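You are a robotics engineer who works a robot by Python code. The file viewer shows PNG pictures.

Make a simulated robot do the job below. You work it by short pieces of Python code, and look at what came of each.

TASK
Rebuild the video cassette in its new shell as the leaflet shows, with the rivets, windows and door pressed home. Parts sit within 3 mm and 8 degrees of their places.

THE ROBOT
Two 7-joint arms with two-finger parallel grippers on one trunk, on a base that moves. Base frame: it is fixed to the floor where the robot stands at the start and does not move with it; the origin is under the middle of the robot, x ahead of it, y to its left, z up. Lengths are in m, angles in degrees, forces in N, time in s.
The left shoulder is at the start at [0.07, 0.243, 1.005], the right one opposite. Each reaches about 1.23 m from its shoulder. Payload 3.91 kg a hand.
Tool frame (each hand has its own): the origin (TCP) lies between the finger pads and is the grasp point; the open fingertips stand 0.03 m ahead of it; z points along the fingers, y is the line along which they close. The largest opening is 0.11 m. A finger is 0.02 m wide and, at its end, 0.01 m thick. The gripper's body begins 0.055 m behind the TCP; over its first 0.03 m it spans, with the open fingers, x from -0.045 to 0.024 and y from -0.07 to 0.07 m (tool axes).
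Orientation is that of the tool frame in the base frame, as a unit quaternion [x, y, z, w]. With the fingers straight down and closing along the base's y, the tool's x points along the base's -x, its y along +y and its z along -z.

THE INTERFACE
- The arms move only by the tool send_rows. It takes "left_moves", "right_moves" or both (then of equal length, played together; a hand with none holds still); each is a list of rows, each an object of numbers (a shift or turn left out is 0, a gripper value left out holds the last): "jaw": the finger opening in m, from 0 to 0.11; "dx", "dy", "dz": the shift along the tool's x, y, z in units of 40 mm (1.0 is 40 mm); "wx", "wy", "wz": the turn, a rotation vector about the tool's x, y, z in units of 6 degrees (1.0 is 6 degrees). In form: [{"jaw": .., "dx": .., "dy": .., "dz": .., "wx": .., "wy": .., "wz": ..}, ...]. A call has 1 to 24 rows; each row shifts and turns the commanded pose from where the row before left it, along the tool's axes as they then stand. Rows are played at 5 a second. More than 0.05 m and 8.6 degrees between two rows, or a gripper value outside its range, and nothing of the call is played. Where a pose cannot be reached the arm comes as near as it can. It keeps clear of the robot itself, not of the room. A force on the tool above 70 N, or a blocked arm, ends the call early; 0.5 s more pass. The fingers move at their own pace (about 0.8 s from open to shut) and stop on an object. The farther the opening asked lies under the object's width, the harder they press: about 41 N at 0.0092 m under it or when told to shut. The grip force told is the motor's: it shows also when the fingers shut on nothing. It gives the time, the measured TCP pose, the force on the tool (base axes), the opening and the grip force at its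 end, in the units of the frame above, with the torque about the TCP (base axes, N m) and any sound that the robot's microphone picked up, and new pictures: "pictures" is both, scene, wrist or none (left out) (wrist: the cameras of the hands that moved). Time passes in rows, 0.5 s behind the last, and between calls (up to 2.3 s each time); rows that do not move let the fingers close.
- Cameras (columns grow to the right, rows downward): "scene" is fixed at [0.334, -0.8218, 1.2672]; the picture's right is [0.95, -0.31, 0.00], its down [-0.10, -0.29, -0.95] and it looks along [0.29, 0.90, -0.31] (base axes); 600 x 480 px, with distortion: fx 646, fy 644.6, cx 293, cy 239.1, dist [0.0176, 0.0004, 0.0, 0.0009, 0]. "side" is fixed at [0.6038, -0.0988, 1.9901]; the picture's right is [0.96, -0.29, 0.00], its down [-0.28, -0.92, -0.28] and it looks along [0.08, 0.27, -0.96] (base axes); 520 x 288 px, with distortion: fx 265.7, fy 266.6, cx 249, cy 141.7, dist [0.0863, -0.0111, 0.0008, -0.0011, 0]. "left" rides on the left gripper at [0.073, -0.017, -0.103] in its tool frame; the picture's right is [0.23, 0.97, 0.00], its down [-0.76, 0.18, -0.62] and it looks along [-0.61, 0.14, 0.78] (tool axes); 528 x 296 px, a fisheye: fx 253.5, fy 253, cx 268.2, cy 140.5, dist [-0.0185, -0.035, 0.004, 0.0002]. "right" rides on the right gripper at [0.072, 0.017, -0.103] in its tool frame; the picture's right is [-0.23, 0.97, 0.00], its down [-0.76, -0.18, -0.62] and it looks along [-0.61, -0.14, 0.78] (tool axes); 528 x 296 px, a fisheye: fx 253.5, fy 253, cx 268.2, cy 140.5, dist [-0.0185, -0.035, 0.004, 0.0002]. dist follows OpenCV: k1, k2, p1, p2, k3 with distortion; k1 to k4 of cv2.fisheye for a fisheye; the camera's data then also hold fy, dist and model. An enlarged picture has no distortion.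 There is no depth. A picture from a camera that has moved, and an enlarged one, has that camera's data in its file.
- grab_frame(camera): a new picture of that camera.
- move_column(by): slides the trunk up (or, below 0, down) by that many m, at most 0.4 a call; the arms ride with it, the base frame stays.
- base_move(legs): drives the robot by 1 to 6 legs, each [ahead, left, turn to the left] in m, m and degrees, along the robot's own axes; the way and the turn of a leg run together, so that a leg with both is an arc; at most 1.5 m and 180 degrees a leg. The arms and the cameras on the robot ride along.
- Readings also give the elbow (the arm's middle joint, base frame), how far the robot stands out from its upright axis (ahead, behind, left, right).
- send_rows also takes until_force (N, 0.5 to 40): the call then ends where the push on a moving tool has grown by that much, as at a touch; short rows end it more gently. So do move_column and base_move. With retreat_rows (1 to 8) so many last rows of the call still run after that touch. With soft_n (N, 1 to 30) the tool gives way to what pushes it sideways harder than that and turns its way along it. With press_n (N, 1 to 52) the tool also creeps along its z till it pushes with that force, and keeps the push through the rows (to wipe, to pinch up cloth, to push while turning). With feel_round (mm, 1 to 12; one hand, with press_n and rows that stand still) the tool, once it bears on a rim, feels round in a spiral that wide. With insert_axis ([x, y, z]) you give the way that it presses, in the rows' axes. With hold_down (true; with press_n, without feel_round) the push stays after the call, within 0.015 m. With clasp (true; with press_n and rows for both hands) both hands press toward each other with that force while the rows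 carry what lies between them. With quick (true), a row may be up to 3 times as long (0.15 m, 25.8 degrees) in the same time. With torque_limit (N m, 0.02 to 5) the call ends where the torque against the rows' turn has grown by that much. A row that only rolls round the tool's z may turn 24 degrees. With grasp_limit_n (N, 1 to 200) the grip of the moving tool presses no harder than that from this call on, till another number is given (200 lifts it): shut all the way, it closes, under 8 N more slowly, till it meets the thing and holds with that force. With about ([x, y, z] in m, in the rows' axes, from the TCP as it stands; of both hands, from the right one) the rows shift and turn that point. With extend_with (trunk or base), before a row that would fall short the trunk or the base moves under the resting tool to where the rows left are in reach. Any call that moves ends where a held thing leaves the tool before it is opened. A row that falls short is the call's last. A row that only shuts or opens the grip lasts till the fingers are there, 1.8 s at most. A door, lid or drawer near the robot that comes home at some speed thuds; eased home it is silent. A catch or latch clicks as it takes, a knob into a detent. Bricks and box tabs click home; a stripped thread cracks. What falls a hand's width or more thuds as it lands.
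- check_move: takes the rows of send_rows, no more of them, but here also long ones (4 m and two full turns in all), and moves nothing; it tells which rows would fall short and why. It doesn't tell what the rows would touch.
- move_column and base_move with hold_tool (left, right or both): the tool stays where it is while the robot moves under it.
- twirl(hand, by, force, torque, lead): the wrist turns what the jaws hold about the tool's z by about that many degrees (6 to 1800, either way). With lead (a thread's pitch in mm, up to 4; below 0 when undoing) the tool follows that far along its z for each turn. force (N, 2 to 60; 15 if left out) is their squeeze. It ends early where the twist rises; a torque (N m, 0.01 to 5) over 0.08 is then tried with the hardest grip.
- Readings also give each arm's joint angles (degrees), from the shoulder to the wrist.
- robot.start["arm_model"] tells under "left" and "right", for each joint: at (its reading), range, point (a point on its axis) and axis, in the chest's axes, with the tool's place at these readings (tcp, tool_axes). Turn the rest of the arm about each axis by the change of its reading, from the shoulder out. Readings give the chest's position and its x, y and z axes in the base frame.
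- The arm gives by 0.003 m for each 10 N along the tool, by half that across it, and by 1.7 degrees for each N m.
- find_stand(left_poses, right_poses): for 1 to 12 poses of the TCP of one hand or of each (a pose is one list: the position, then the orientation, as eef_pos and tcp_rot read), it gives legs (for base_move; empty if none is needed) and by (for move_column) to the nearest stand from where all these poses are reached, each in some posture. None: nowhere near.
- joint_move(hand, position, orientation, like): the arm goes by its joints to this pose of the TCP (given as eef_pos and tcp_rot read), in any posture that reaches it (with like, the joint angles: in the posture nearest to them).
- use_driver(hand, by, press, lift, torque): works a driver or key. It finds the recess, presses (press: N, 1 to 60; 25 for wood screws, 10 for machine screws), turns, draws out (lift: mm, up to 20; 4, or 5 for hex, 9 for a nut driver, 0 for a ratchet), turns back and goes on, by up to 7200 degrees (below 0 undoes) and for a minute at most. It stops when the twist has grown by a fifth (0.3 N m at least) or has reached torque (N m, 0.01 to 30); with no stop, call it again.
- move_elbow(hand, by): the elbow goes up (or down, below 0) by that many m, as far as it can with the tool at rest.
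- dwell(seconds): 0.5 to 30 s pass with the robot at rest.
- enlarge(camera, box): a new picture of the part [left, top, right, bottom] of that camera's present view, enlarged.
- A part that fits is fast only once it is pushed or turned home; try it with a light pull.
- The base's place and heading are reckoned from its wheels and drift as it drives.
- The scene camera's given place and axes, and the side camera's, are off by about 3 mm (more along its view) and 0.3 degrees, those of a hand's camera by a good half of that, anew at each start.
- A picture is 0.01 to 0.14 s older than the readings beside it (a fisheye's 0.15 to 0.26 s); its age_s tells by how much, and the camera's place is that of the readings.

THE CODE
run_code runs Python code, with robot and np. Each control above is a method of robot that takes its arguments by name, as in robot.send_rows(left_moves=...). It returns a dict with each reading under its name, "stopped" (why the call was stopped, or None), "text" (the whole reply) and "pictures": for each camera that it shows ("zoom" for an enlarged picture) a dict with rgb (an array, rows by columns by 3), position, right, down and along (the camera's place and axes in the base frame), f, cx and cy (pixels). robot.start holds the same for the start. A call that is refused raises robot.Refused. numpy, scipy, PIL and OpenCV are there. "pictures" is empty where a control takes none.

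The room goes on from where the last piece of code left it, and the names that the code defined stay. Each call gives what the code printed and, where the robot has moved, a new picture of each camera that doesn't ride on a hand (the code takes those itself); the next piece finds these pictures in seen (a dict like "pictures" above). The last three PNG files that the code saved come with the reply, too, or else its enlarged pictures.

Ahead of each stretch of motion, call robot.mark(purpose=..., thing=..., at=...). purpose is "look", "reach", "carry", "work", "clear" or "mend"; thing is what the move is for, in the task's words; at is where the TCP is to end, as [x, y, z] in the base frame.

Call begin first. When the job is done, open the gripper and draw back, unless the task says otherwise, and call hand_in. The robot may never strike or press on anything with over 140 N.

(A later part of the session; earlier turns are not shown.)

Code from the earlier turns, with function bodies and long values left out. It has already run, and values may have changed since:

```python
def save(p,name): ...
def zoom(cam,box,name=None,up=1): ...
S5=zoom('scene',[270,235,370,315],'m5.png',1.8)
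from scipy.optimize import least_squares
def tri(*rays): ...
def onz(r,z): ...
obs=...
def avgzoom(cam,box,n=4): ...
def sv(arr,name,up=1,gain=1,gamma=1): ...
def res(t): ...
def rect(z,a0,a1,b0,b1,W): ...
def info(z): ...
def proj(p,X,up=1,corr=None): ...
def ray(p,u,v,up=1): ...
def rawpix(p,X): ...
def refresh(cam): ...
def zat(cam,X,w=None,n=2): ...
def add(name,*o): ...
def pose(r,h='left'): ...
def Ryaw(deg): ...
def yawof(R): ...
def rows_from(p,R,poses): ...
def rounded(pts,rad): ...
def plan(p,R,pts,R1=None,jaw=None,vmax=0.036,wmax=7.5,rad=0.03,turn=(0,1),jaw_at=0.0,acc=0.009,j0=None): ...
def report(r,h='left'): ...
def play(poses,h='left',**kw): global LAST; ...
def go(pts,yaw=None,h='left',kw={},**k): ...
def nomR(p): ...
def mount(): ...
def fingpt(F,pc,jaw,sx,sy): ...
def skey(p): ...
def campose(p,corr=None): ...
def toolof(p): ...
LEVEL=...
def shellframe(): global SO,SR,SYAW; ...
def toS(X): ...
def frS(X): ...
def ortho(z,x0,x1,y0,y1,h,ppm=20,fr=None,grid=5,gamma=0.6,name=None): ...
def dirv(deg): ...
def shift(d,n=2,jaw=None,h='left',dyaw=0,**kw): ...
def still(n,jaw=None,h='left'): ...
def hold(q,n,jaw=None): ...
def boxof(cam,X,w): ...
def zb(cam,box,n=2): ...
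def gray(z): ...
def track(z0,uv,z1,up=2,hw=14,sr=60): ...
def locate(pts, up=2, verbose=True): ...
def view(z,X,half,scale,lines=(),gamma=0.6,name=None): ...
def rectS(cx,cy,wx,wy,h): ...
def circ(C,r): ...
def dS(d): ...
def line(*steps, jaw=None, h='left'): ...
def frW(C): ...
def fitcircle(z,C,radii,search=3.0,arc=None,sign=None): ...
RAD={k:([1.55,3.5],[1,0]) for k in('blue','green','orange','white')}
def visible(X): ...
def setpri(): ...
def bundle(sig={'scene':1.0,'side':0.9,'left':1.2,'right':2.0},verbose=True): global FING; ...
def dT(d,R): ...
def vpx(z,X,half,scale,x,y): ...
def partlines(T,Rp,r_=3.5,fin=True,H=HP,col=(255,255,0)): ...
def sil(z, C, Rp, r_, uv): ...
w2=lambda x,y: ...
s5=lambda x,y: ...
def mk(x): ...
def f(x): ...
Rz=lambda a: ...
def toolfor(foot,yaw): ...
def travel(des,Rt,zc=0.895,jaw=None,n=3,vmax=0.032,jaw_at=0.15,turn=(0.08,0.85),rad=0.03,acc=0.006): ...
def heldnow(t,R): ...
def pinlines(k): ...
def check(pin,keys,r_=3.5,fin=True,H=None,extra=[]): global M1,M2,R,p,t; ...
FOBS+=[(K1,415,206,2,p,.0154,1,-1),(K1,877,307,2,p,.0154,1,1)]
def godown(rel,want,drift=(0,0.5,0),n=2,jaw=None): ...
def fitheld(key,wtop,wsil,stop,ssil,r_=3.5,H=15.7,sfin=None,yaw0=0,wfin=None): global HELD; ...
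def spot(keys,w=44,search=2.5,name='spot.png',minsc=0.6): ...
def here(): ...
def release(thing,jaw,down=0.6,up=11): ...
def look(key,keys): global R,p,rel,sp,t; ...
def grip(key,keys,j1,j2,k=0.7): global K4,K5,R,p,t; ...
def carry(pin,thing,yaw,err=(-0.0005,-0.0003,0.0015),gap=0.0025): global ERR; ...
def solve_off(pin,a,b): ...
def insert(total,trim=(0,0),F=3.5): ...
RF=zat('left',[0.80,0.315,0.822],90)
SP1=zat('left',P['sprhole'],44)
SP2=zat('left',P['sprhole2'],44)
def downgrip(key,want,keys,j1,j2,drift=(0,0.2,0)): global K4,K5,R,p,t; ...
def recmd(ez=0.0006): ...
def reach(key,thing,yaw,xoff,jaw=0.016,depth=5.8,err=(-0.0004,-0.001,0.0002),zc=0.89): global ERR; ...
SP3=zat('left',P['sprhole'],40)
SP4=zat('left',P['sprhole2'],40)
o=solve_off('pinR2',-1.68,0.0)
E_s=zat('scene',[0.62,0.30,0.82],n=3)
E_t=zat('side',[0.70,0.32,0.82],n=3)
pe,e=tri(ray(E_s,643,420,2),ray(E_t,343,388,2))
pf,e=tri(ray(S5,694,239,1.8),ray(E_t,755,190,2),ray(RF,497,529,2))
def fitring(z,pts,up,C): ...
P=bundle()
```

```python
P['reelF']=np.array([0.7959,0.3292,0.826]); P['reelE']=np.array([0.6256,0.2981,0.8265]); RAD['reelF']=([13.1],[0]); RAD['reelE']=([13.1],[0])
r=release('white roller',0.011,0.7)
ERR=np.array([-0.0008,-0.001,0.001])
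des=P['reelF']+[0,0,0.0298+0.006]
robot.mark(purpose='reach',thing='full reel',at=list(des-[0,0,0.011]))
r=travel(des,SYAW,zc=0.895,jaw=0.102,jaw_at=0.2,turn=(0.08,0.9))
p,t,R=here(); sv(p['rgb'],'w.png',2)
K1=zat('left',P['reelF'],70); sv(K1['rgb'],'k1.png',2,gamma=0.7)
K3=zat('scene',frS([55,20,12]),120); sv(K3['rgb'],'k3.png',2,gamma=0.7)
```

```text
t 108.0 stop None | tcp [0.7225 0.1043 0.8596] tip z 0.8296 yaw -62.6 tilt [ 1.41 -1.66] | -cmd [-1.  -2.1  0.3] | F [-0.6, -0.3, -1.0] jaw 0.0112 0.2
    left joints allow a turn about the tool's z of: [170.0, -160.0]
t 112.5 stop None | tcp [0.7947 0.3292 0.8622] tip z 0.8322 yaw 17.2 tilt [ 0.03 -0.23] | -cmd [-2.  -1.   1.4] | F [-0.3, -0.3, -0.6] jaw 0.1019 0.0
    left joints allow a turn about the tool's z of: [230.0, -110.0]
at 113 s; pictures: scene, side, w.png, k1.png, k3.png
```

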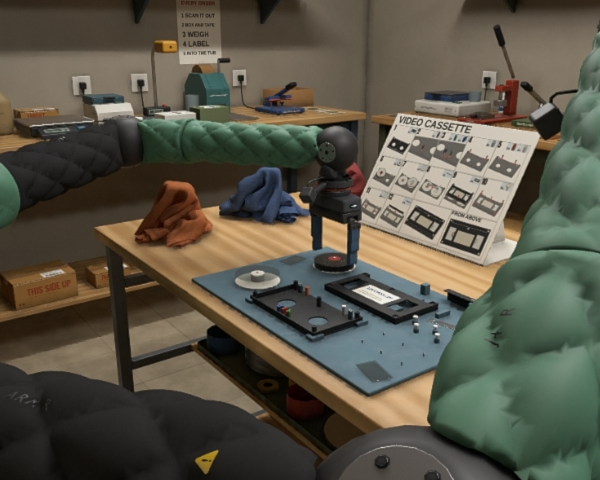

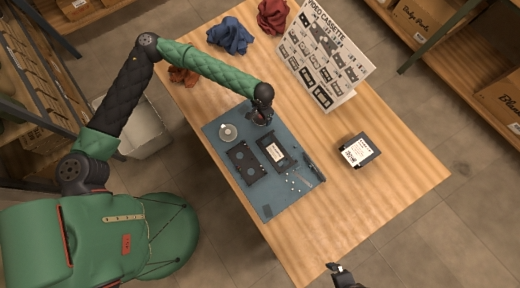

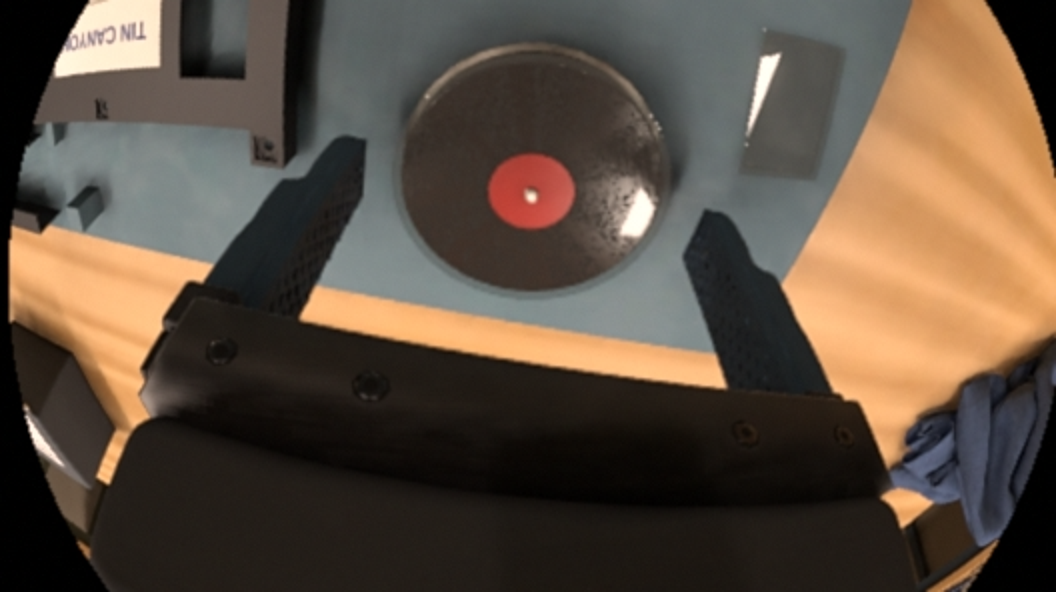

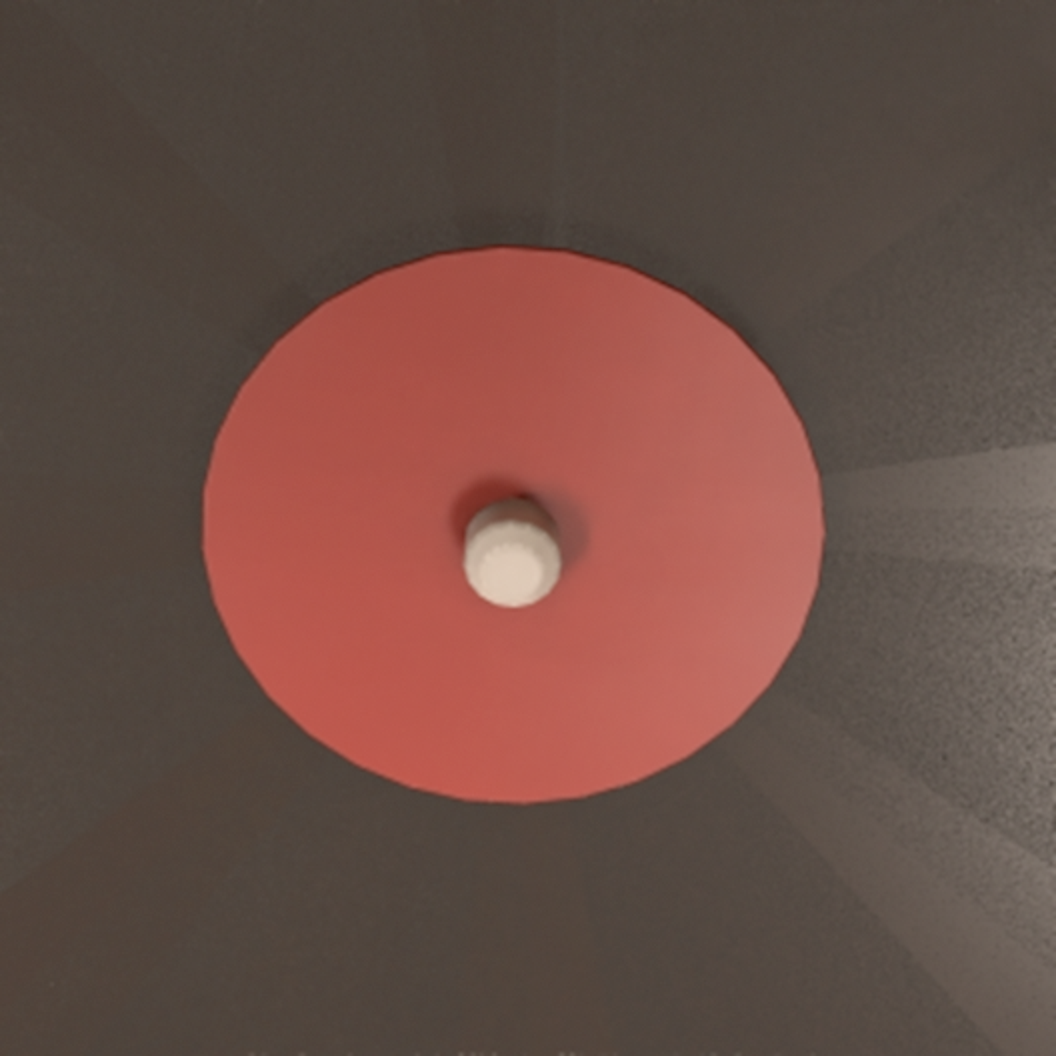

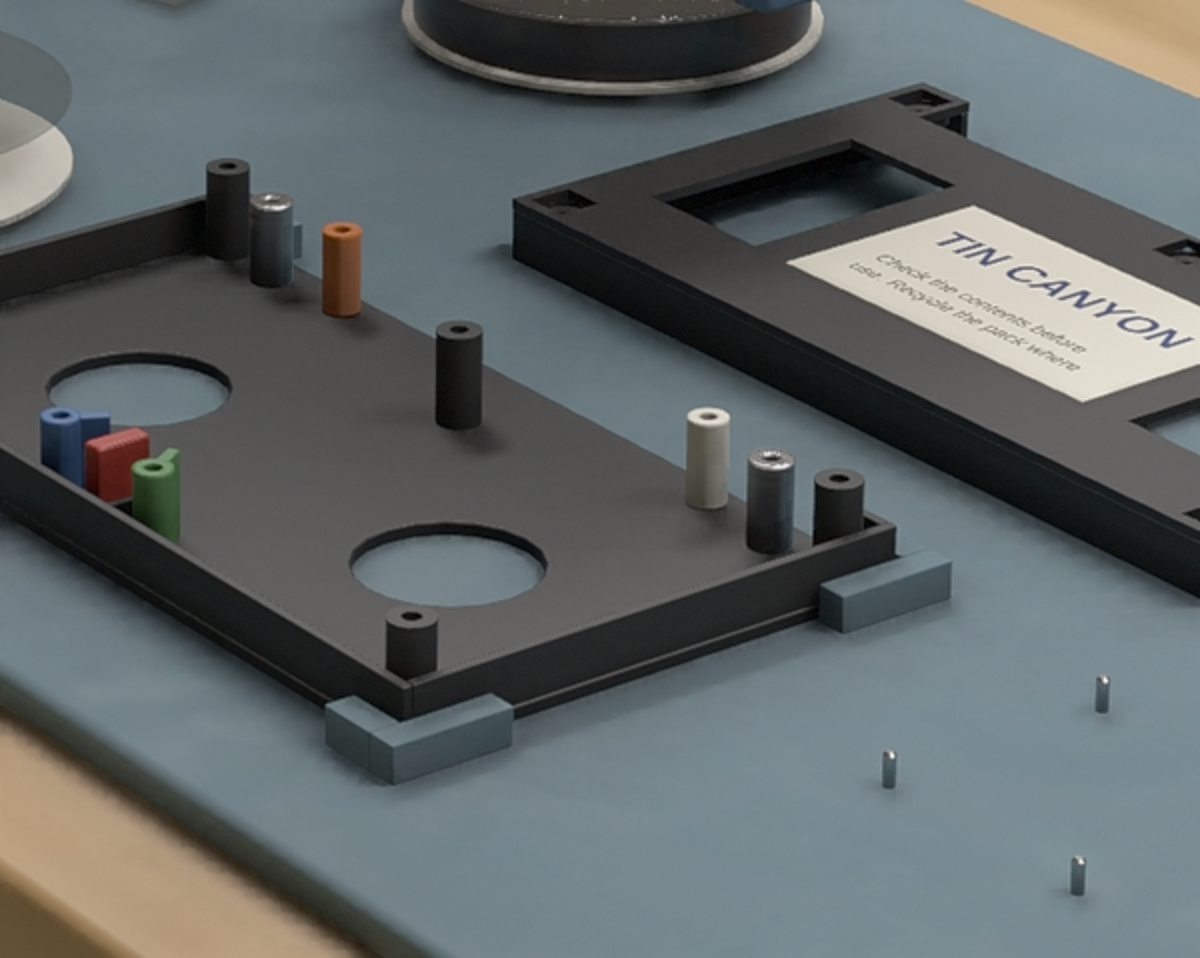

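```python
X,uv,sc=fitcircle(K1,P['reelF'],[13.1],3); print((X-P['reelF'])*1000,sc)
TS1=zat('left',P['top_fl']+[-0.008,-0.012,0],50); sv(TS1['rgb'],'ts1.png',2,gamma=0.6)
W2a=zat('left',[0.722,0.385,0.811],80); sv(W2a['rgb'],'w2a.png',2,gamma=0.7)
refresh('side'); W2b=zat('scene',[0.722,0.385,0.811],n=3); sv(W2b['rgb'],'w2b.png',2,gamma=0.7)
t,R=locate([(K1,P['reelF'],*uv)]); rel=R.T@(P['reelF']-t)*1000; print(rel)
```

```text
[ 0.2266 -0.5989  0.    ] 0.5466400055112843
located: shift [0.1 0.5 0.3] [ 0.   -0.06  0.04] px [0.2 0. ] tool S [-144.4   180.44   51.54] yaw 17.21 -cmd [-2.4 -0.4  1.3] -read [-0.4  0.6 -0.1]
[-1.3723 -0.9164 36.1374]
at 113 s; pictures: ts1.png, w2a.png, w2b.png
```

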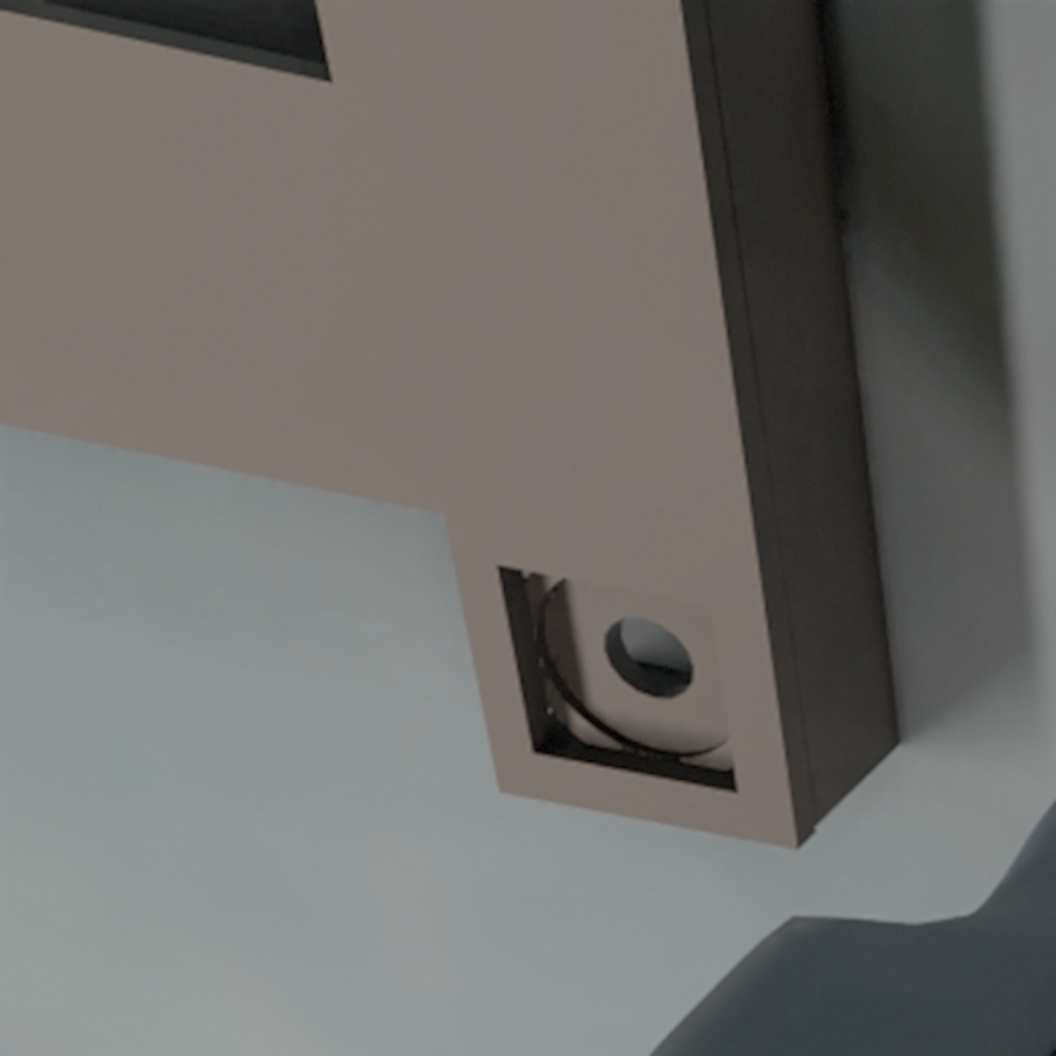

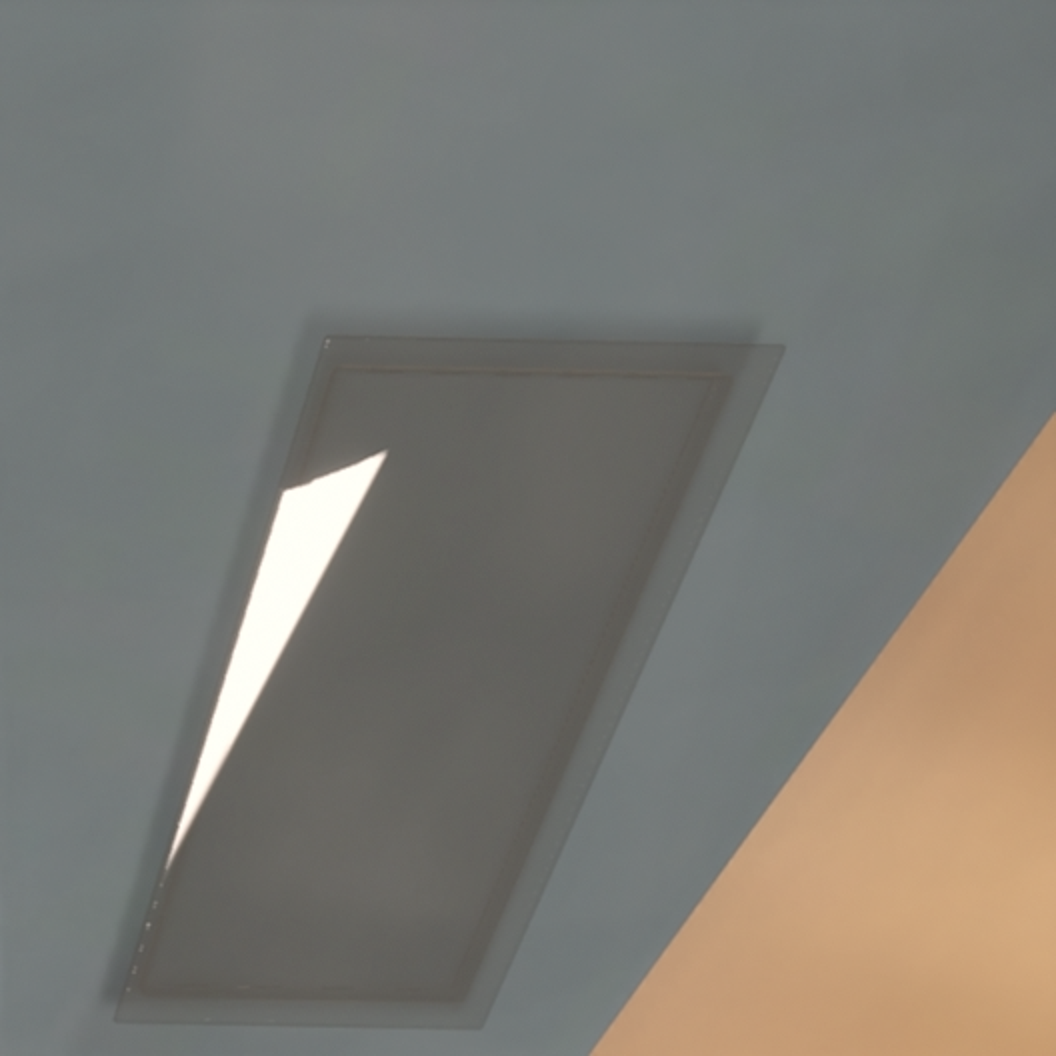

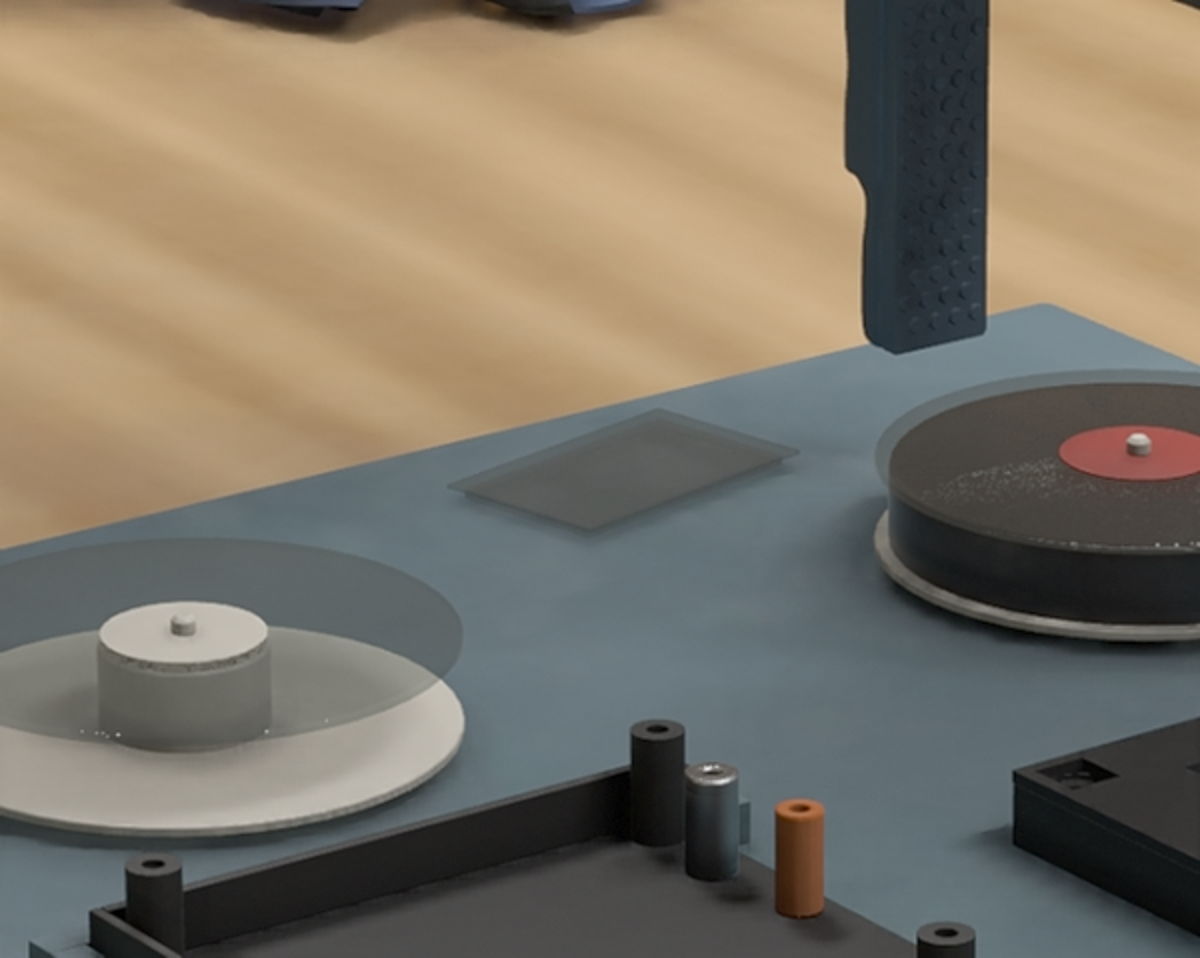

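```python
for k,a,b in(('win2a',(323,336),(590,529)),('win2b',(786,345),(447,487)),('win2c',(484,1029),(660,408)),('win2d',(114,1022),(800,452))): add(k,(W2a,*a,2),(W2b,*b,2))
LEVEL.append(['win2a','win2b','win2c','win2d'])
add('top_fl',(TS1,796,849,2)); X,uv2,sc=fitcircle(W2b,P['reelF'],[13.1],2); add('reelF',(K1,*uv,2),(W2b,*uv2,2),(RF,*fitcircle(RF,P['reelF'],[13.1],2)[1],2)); obs['reelF'].pop()
FOBS+=[(W2b,896,354,2,p,.1019,1,1),(W2b,986,333,2,p,.1019,-1,1)]
P=bundle(); t,R=toolof(p); rel=R.T@(P['reelF']-t)*1000; print(P['reelF'],rel,[P[k] for k in LEVEL[-1]])
r=godown(rel,(0,0,24.6),drift=(0.5,0,0))
p,t,R=here(); K1=zat('left',P['reelF'],70); X,uv,sc=fitcircle(K1,P['reelF'],[13.1],3); TS2=zat('left',P['top_fl'],40)
t,R=locate([(K1,P['reelF'],*uv)]); rel=R.T@(P['reelF']-t)*1000; print(rel)
K5=zat('scene',P['reelF'],120); sv(K5['rgb'],'k5.png',2,gamma=0.7)
```

```text
scene [ 2.7434 -2.2152 -4.6671] [ 0.0068 -0.1952  0.1919]
side [ 1.158   0.2227 -0.3473] [0.0486 0.0973 0.0511]
left [ 1.9013 -1.0829  3.2733] [-0.1388 -0.0572  0.0099]
right [-0.1203  0.7091  0.8664] [-0.0546 -0.0343  0.0122]
stops [[0.0, 0.0, 0.0], [-0.0, -0.2, -0.1], [-0.4, 0.5, 0.0], [0.1, -0.3, -0.6], [-0.5, 0.2, 0.5], [-0.4, -0.4, 0.3], [0.3, -0.1, 0.3], [0.2, 0.4, -0.8], [0.4, 0.4, 0.3], [0.1, -0.5, -0.2], [0.1, -0.0, -0.0]]
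FING [ 0.1357 -0.1483 29.8038  9.6744  0.808 ] shell [0.6653 0.1378 0.8109] 17.41693219815649
  off post_fr right [ 1.4 -0.9]
  off top_nl left [-0.3 -0.3]
  off fing scene [0.7 0.9]
  off fing scene [0.8 0.6]
[0.7955 0.3285 0.8271] [-0.4292 -1.1701 34.2787] [array([0.7124, 0.3639, 0.8107]), array([0.6962, 0.3927, 0.8107]), array([0.7421, 0.4187, 0.8107]), array([0.7582, 0.3899, 0.8107])]
t 113.9 stop None | tcp [0.7953 0.3282 0.8522] tip z 0.8222 yaw 17.2 tilt [ 0.03 -0.23] | -cmd [-1.7 -1.   1.1] | F [-0.2, 1.4, 0.5] jaw 0.1019 0.0
    left joints allow a turn about the tool's z of: [230.0, -110.0]
located: shift [ 0.5 -0.8 -0.5] [-0.06 -0.07  0.02] px [-0.3 -0. ] tool S [-141.95  181.08   41.48] yaw 17.21 -cmd [-1.4 -1.7  1.3] -read [ 0.3 -0.7  0.2]
[-0.2329  1.1223 25.3186]
at 114 s; pictures: scene, side, k5.png
```

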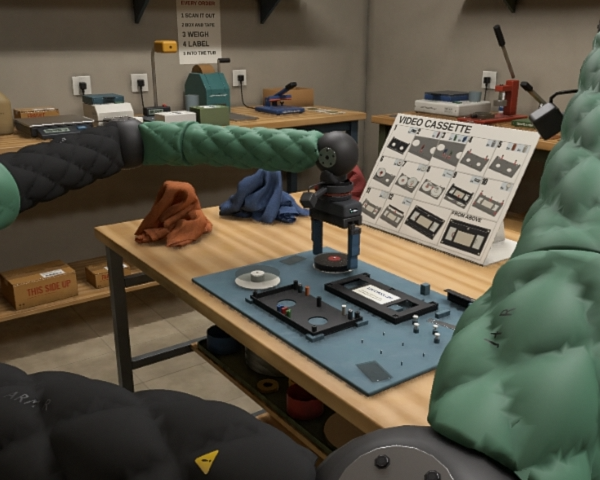

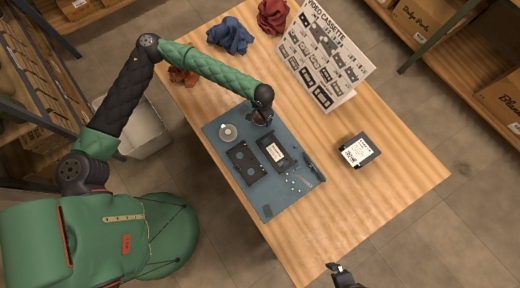

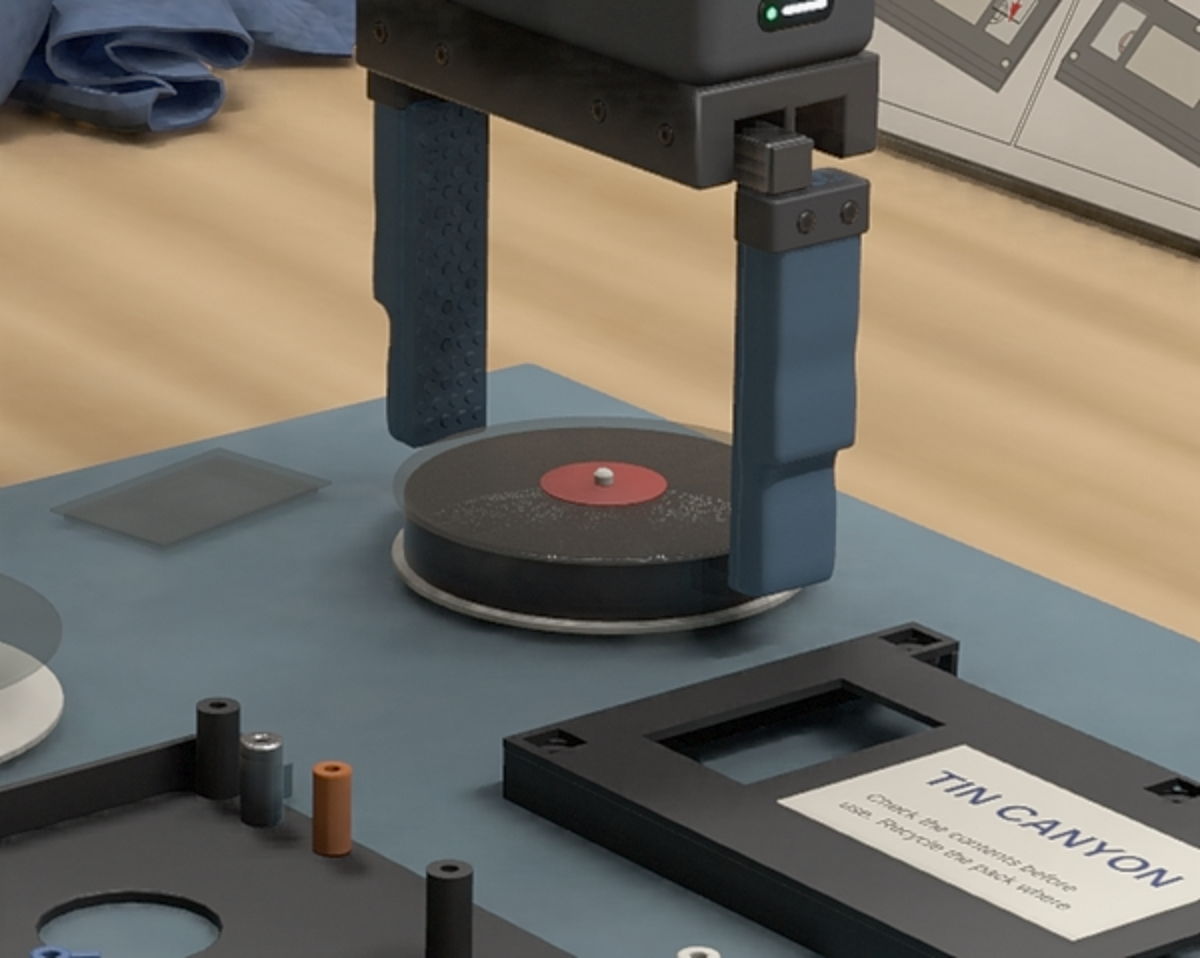

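```python
d=dT([rel[0]*0.7,rel[1]*0.6,0],R); d[2]=-1.3
r=play(line((d,1,0.093),([0,0,0],4,0.0795)))
p,t,R=here(); K1=zat('left',P['reelF'],70); X,uv,sc=fitcircle(K1,P['reelF'],[13.1],3); print((X-P['reelF'])*1000, R.T@(X-t)*1000)
K5=zat('scene',P['reelF'],120); sv(K5['rgb'],'k5.png',2,gamma=0.7)
```

```text
t 115.2 stop None | tcp [0.7959 0.3287 0.8498] tip z 0.8198 yaw 17.2 tilt [-0.03  0.23] | -cmd [-1.  -1.2 -0. ] | F [1.0, 0.3, 2.1] jaw 0.085 24.2
    left joints allow a turn about the tool's z of: [230.0, -110.0]
[-1.0695 -0.1828  0.    ] [ 1.028  -0.0435 23.1335]
at 115 s; pictures: scene, side, k5.png
```

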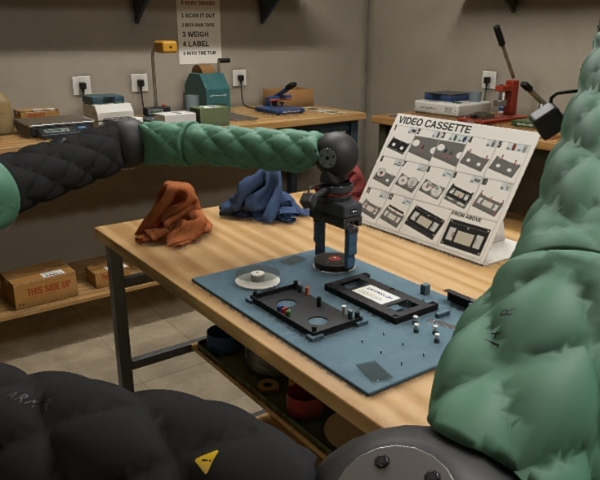

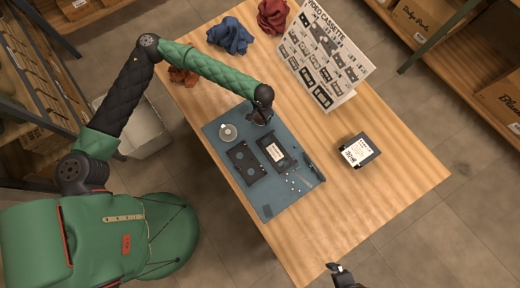

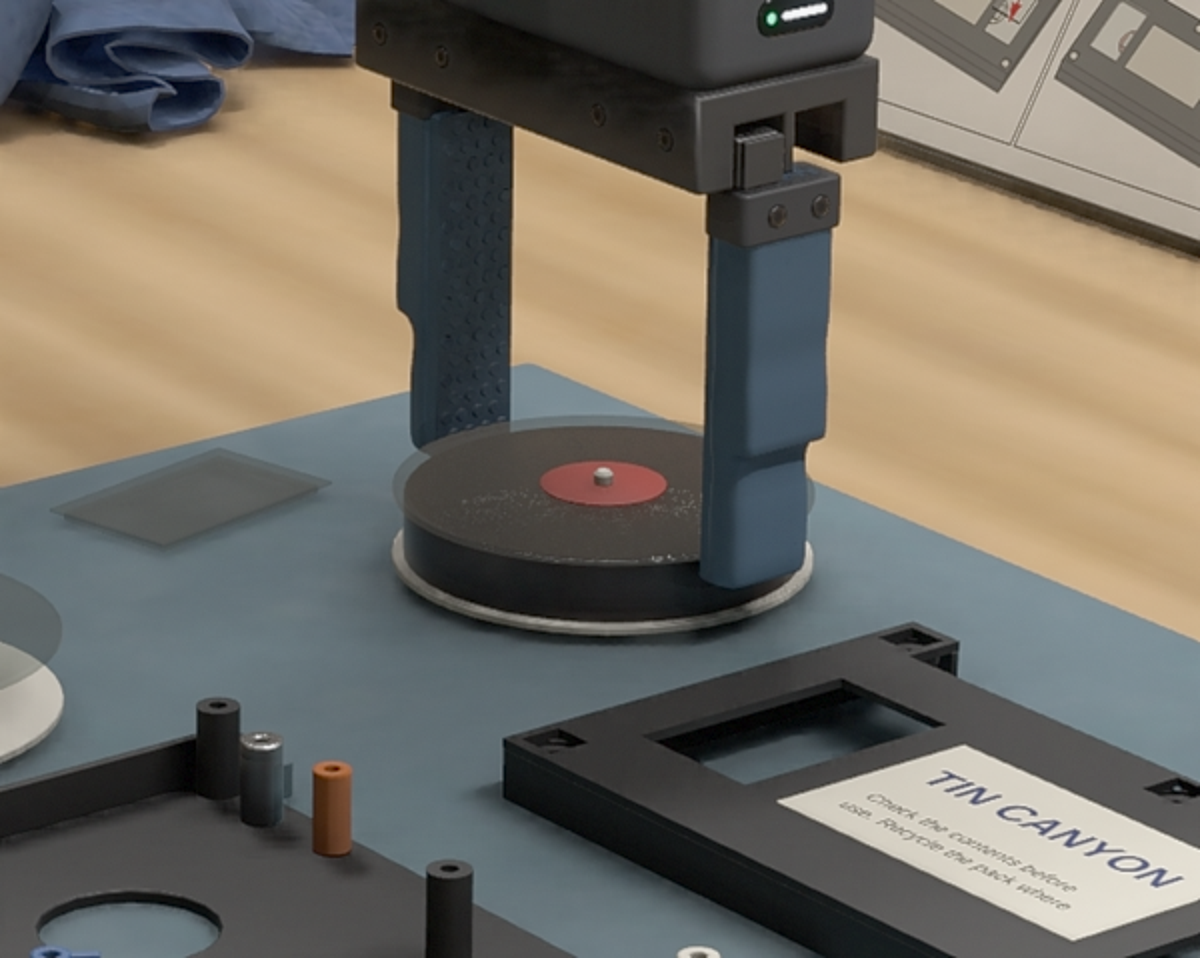

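```python
ERR=np.array([-0.001,-0.0012,0.0012])
des=frS([-45,-4.0,62.5])
robot.mark(purpose='carry',thing='full reel',at=list(frS([-45,-5,40])))
r=travel(des,SYAW+0.2,zc=0.90,vmax=0.024,acc=0.004)
p,t,R=here(); sv(p['rgb'],'w.png',2)
sp=spot(['post_nl','post_fl','post_m','post_nr']); t,R=locate(sp)
K1=zat('left',t-[0,0,0.024],70); X,uv,sc=fitcircle(K1,t-[0,0,0.0237],[13.1],3); print('cap in tool',R.T@(X-t)*1000,toS(X),sc)
K5=zat('scene',frS([-45,-5,22]),110); sv(K5['rgb'],'k5.png',2,gamma=0.7)
```

```text
t 119.3 stop None | tcp [0.6484 0.1778 0.8726] tip z 0.8426 yaw 17.8 tilt [0. 0.] | -cmd [-0.6 -3.   0.4] | F [-0.9, -0.4, -1.0] jaw 0.085 23.9
    left joints allow a turn about the tool's z of: [260.0, -80.0]
post_nl [ 0.2 -1.1] 1.11; post_fl [-0.4 -0.8] 1.09; post_m [-0.2 -0.2] 0.86; post_nr [0.6 0.4] 1.08
located: shift [ 0.2 -0.1  0.8] [ 0.01 -0.03 -0.13] px [ 0.9  1.2 -0.6 -0.6 -0.2 -0.1 -0.2 -0.9] tool S [-44.26  -4.64  63.01] yaw 17.56 -cmd [-1.4 -2.1  1.7] -read [-0.8  0.9  1.3]
cap in tool [ 0.6265 -0.0049 23.7014] [-44.264   -5.3127  39.3088] 0.29832474504081236
at 119 s; pictures: scene, side, w.png, spot.png, k5.png
```

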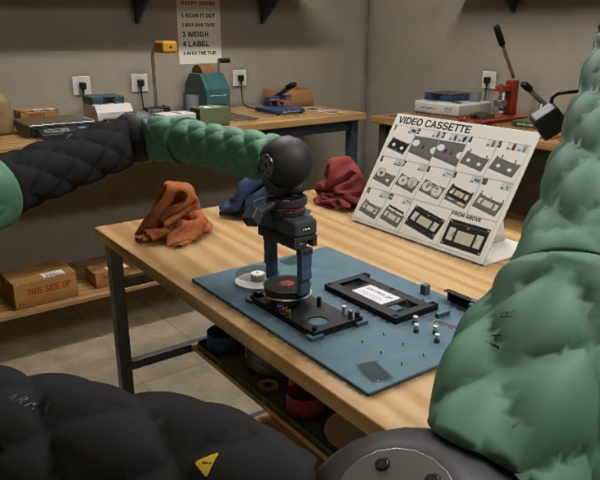

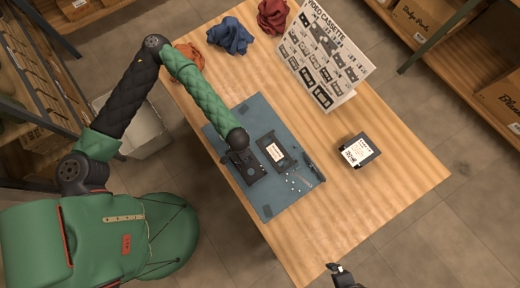

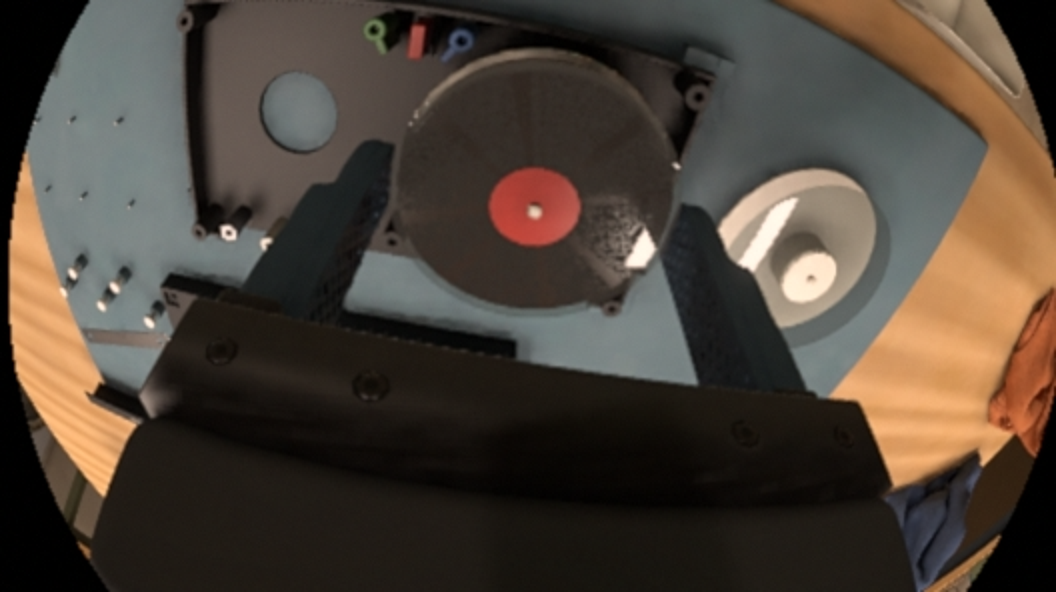

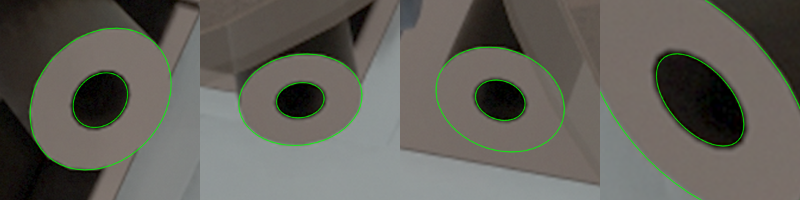

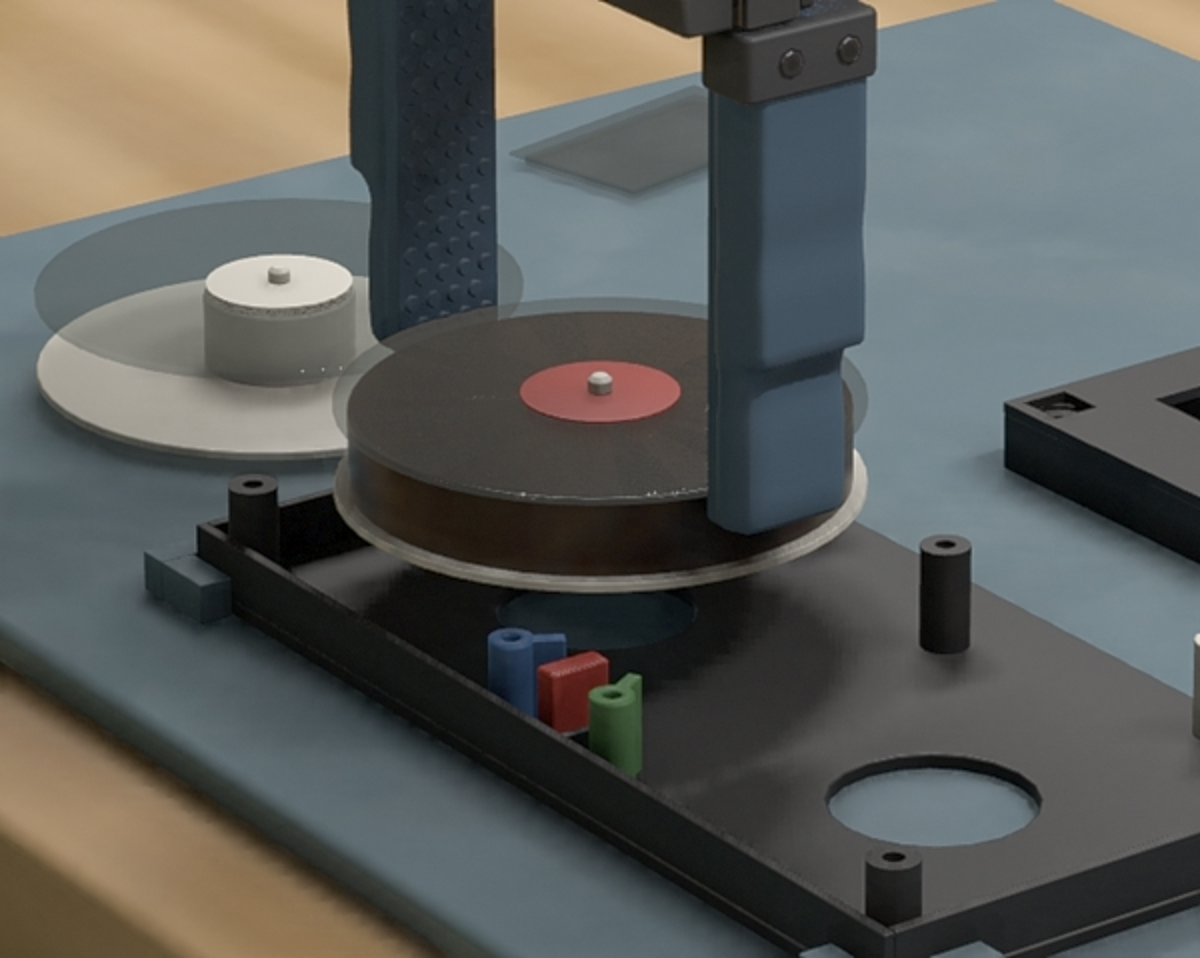

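```python
X2,uv2,sc=fitcircle(K5,X,[13.1],3); C,e=tri(ray(K1,*uv,2),ray(K5,*uv2,2)); print('cap',toS(C),e,'in tool',R.T@(C-t)*1000)
h0=fitcircle(K5,P['holeR'],[16.1],2)[0]; print('holeR by scene',toS(h0),[toS(fitcircle(K5,P[k],[1.6],1.5,sign=[1])[0]).round(1) for k in('post_nl','post_m','post_nr')])
KH=zat('left',P['holeR'],70); 
for rr_ in (15.6,15.9,16.2,16.5): h1,_,sc=fitcircle(KH,P['holeR'],[rr_],1.5); print(rr_,toS(h1),sc)
PW=zat('left',frS([0,-41,15]),70)
ortho(PW,-22,22,-53,-28,15.9,ppm=22,gamma=0.6,name='pw.png')
L=[(circ(C-[0,0,0.0012],43.4),(255,255,0)),(circ(C-[0,0,0.0165],43.4),(255,255,0)),(circ(P['holeL'],16.1),(0,255,0))]
view(K5,C-[0,0,0.012],170,3,L,name='v.png');
```

```text
cap [-44.429   -4.6052  38.0755] [np.float64(0.0027206952806868114), np.float64(0.0027206952805845512)] in tool [-0.0841  0.1579 24.9332]
holeR by scene [45.119  -4.8813 -0.1547] [array([-86.5, -44.8,  17.5]), array([-0.1, 31.7, 17.5]), array([ 86.6, -44.3,  17.5])]
15.6 [44.5459 -5.7677 -0.1547] 0.3593216727714755
15.9 [44.1647 -5.726  -0.1547] 0.36839382417890715
16.2 [45.0161 -5.0326 -0.1547] 0.396679429011558
16.5 [44.8789 -5.0294 -0.1547] 0.4570458397379719
at 119 s; pictures: pw.png, v.png
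```

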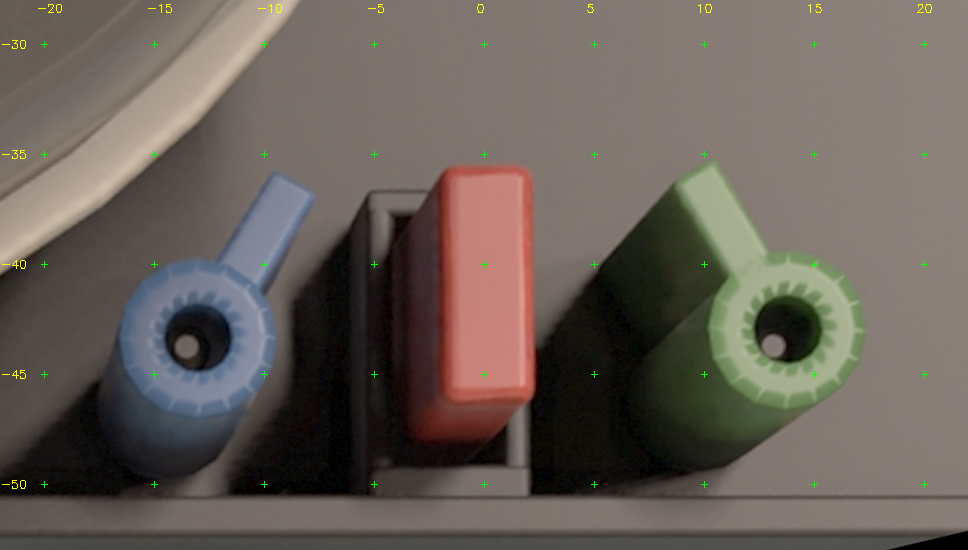

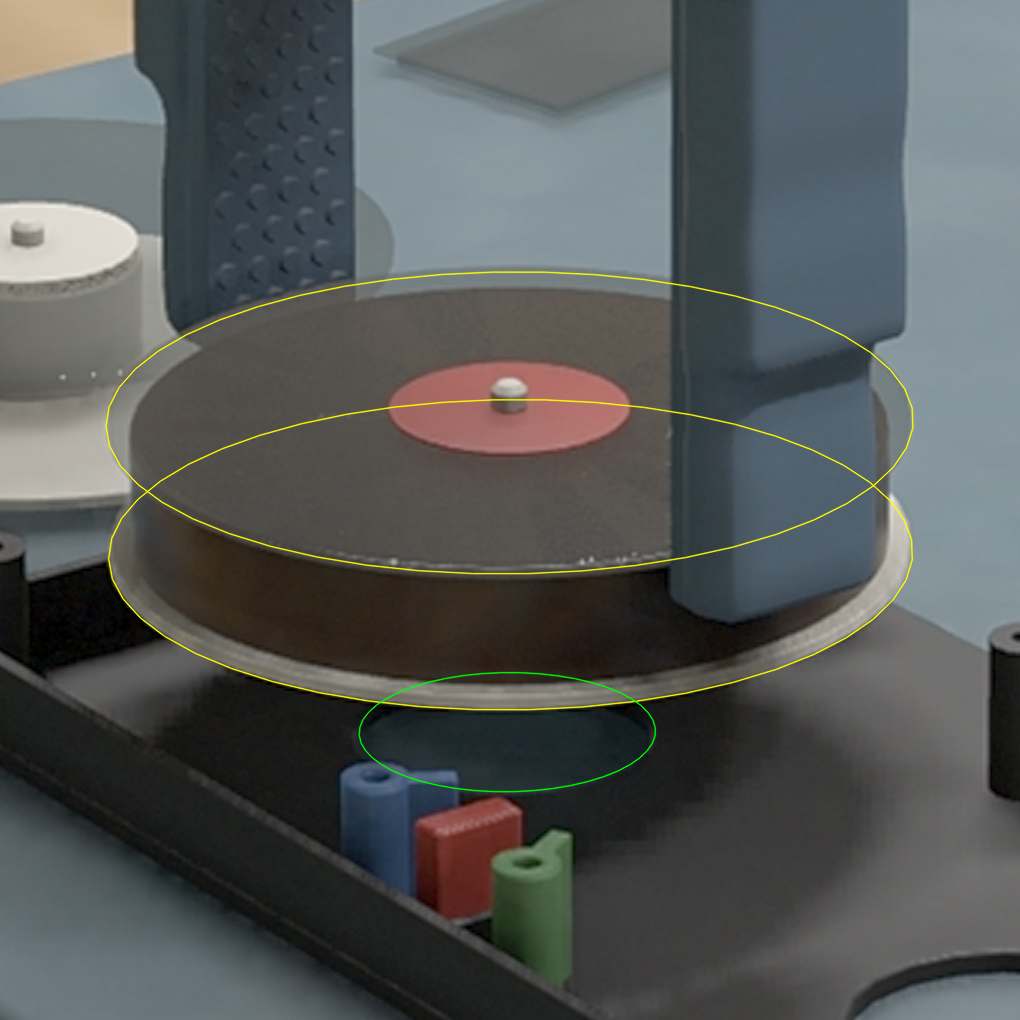

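```python
r=play(line(([-0.4,0.6,-2],1),([0,0,-14],5),([0,0,-1.5],1),([0,0,0],2)),until_force=3.5)
def reelcheck(keys,zc=24.9,cam_w=110):
    global p,t,R,K1,K5,C
    p,t,R=here(); sp=spot(keys); t,R=locate(sp)
    K1=zat('left',t-[0,0,zc/1000],70); X,uv,sc=fitcircle(K1,t-[0,0,zc/1000],[13.1],3)
    K5=zat('scene',X,cam_w); X2,uv2,sc=fitcircle(K5,X,[13.1],3); C,e=tri(ray(K1,*uv,2),ray(K5,*uv2,2)); print('cap',toS(C).round(2),np.round(e,2),'in tool',(R.T@(C-t)*1000).round(2))
    L=[(circ(C-[0,0,0.0012],43.4),(255,255,0)),(circ(C-[0,0,0.0165],43.4),(255,255,0))]
    view(K5,C-[0,0,0.008],190,2.7,L,name='v.png'); sv(p['rgb'],'w.png',2)
reelcheck(['post_nl','post_fl','post_m','post_nr'])
```

```text
t 121.3 stop None | tcp [0.6474 0.1779 0.8565] tip z 0.8265 yaw 17.8 tilt [0. 0.] | -cmd [-2.1 -3.4  1.8] | F [0.2, 0.4, -0.6] jaw 0.085 24.2
    left joints allow a turn about the tool's z of: [260.0, -80.0]
post_nl [-0.7 -0.6] 1.05; post_fl [-0.9 -0. ] 1.07; post_m [-0.6  0. ] 0.96; post_nr [-0.1 -0. ] 1.08
located: shift [ 0.2 -0.5 -0. ] [ 0.04 -0.02 -0.14] px [ 0.9  1.2 -1.  -0.7 -0.3 -0.2  0.2 -0.6] tool S [-44.1   -4.02  46.08] yaw 17.56 -cmd [-1.2 -2.6  2.3] -read [0.9 0.8 0.5]
cap [-43.98  -4.14  21.28] [0.11 0.11] in tool [ 0.07 -0.13 24.8 ]
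at 121 s; pictures: scene, side, spot.png, v.png, w.png
```

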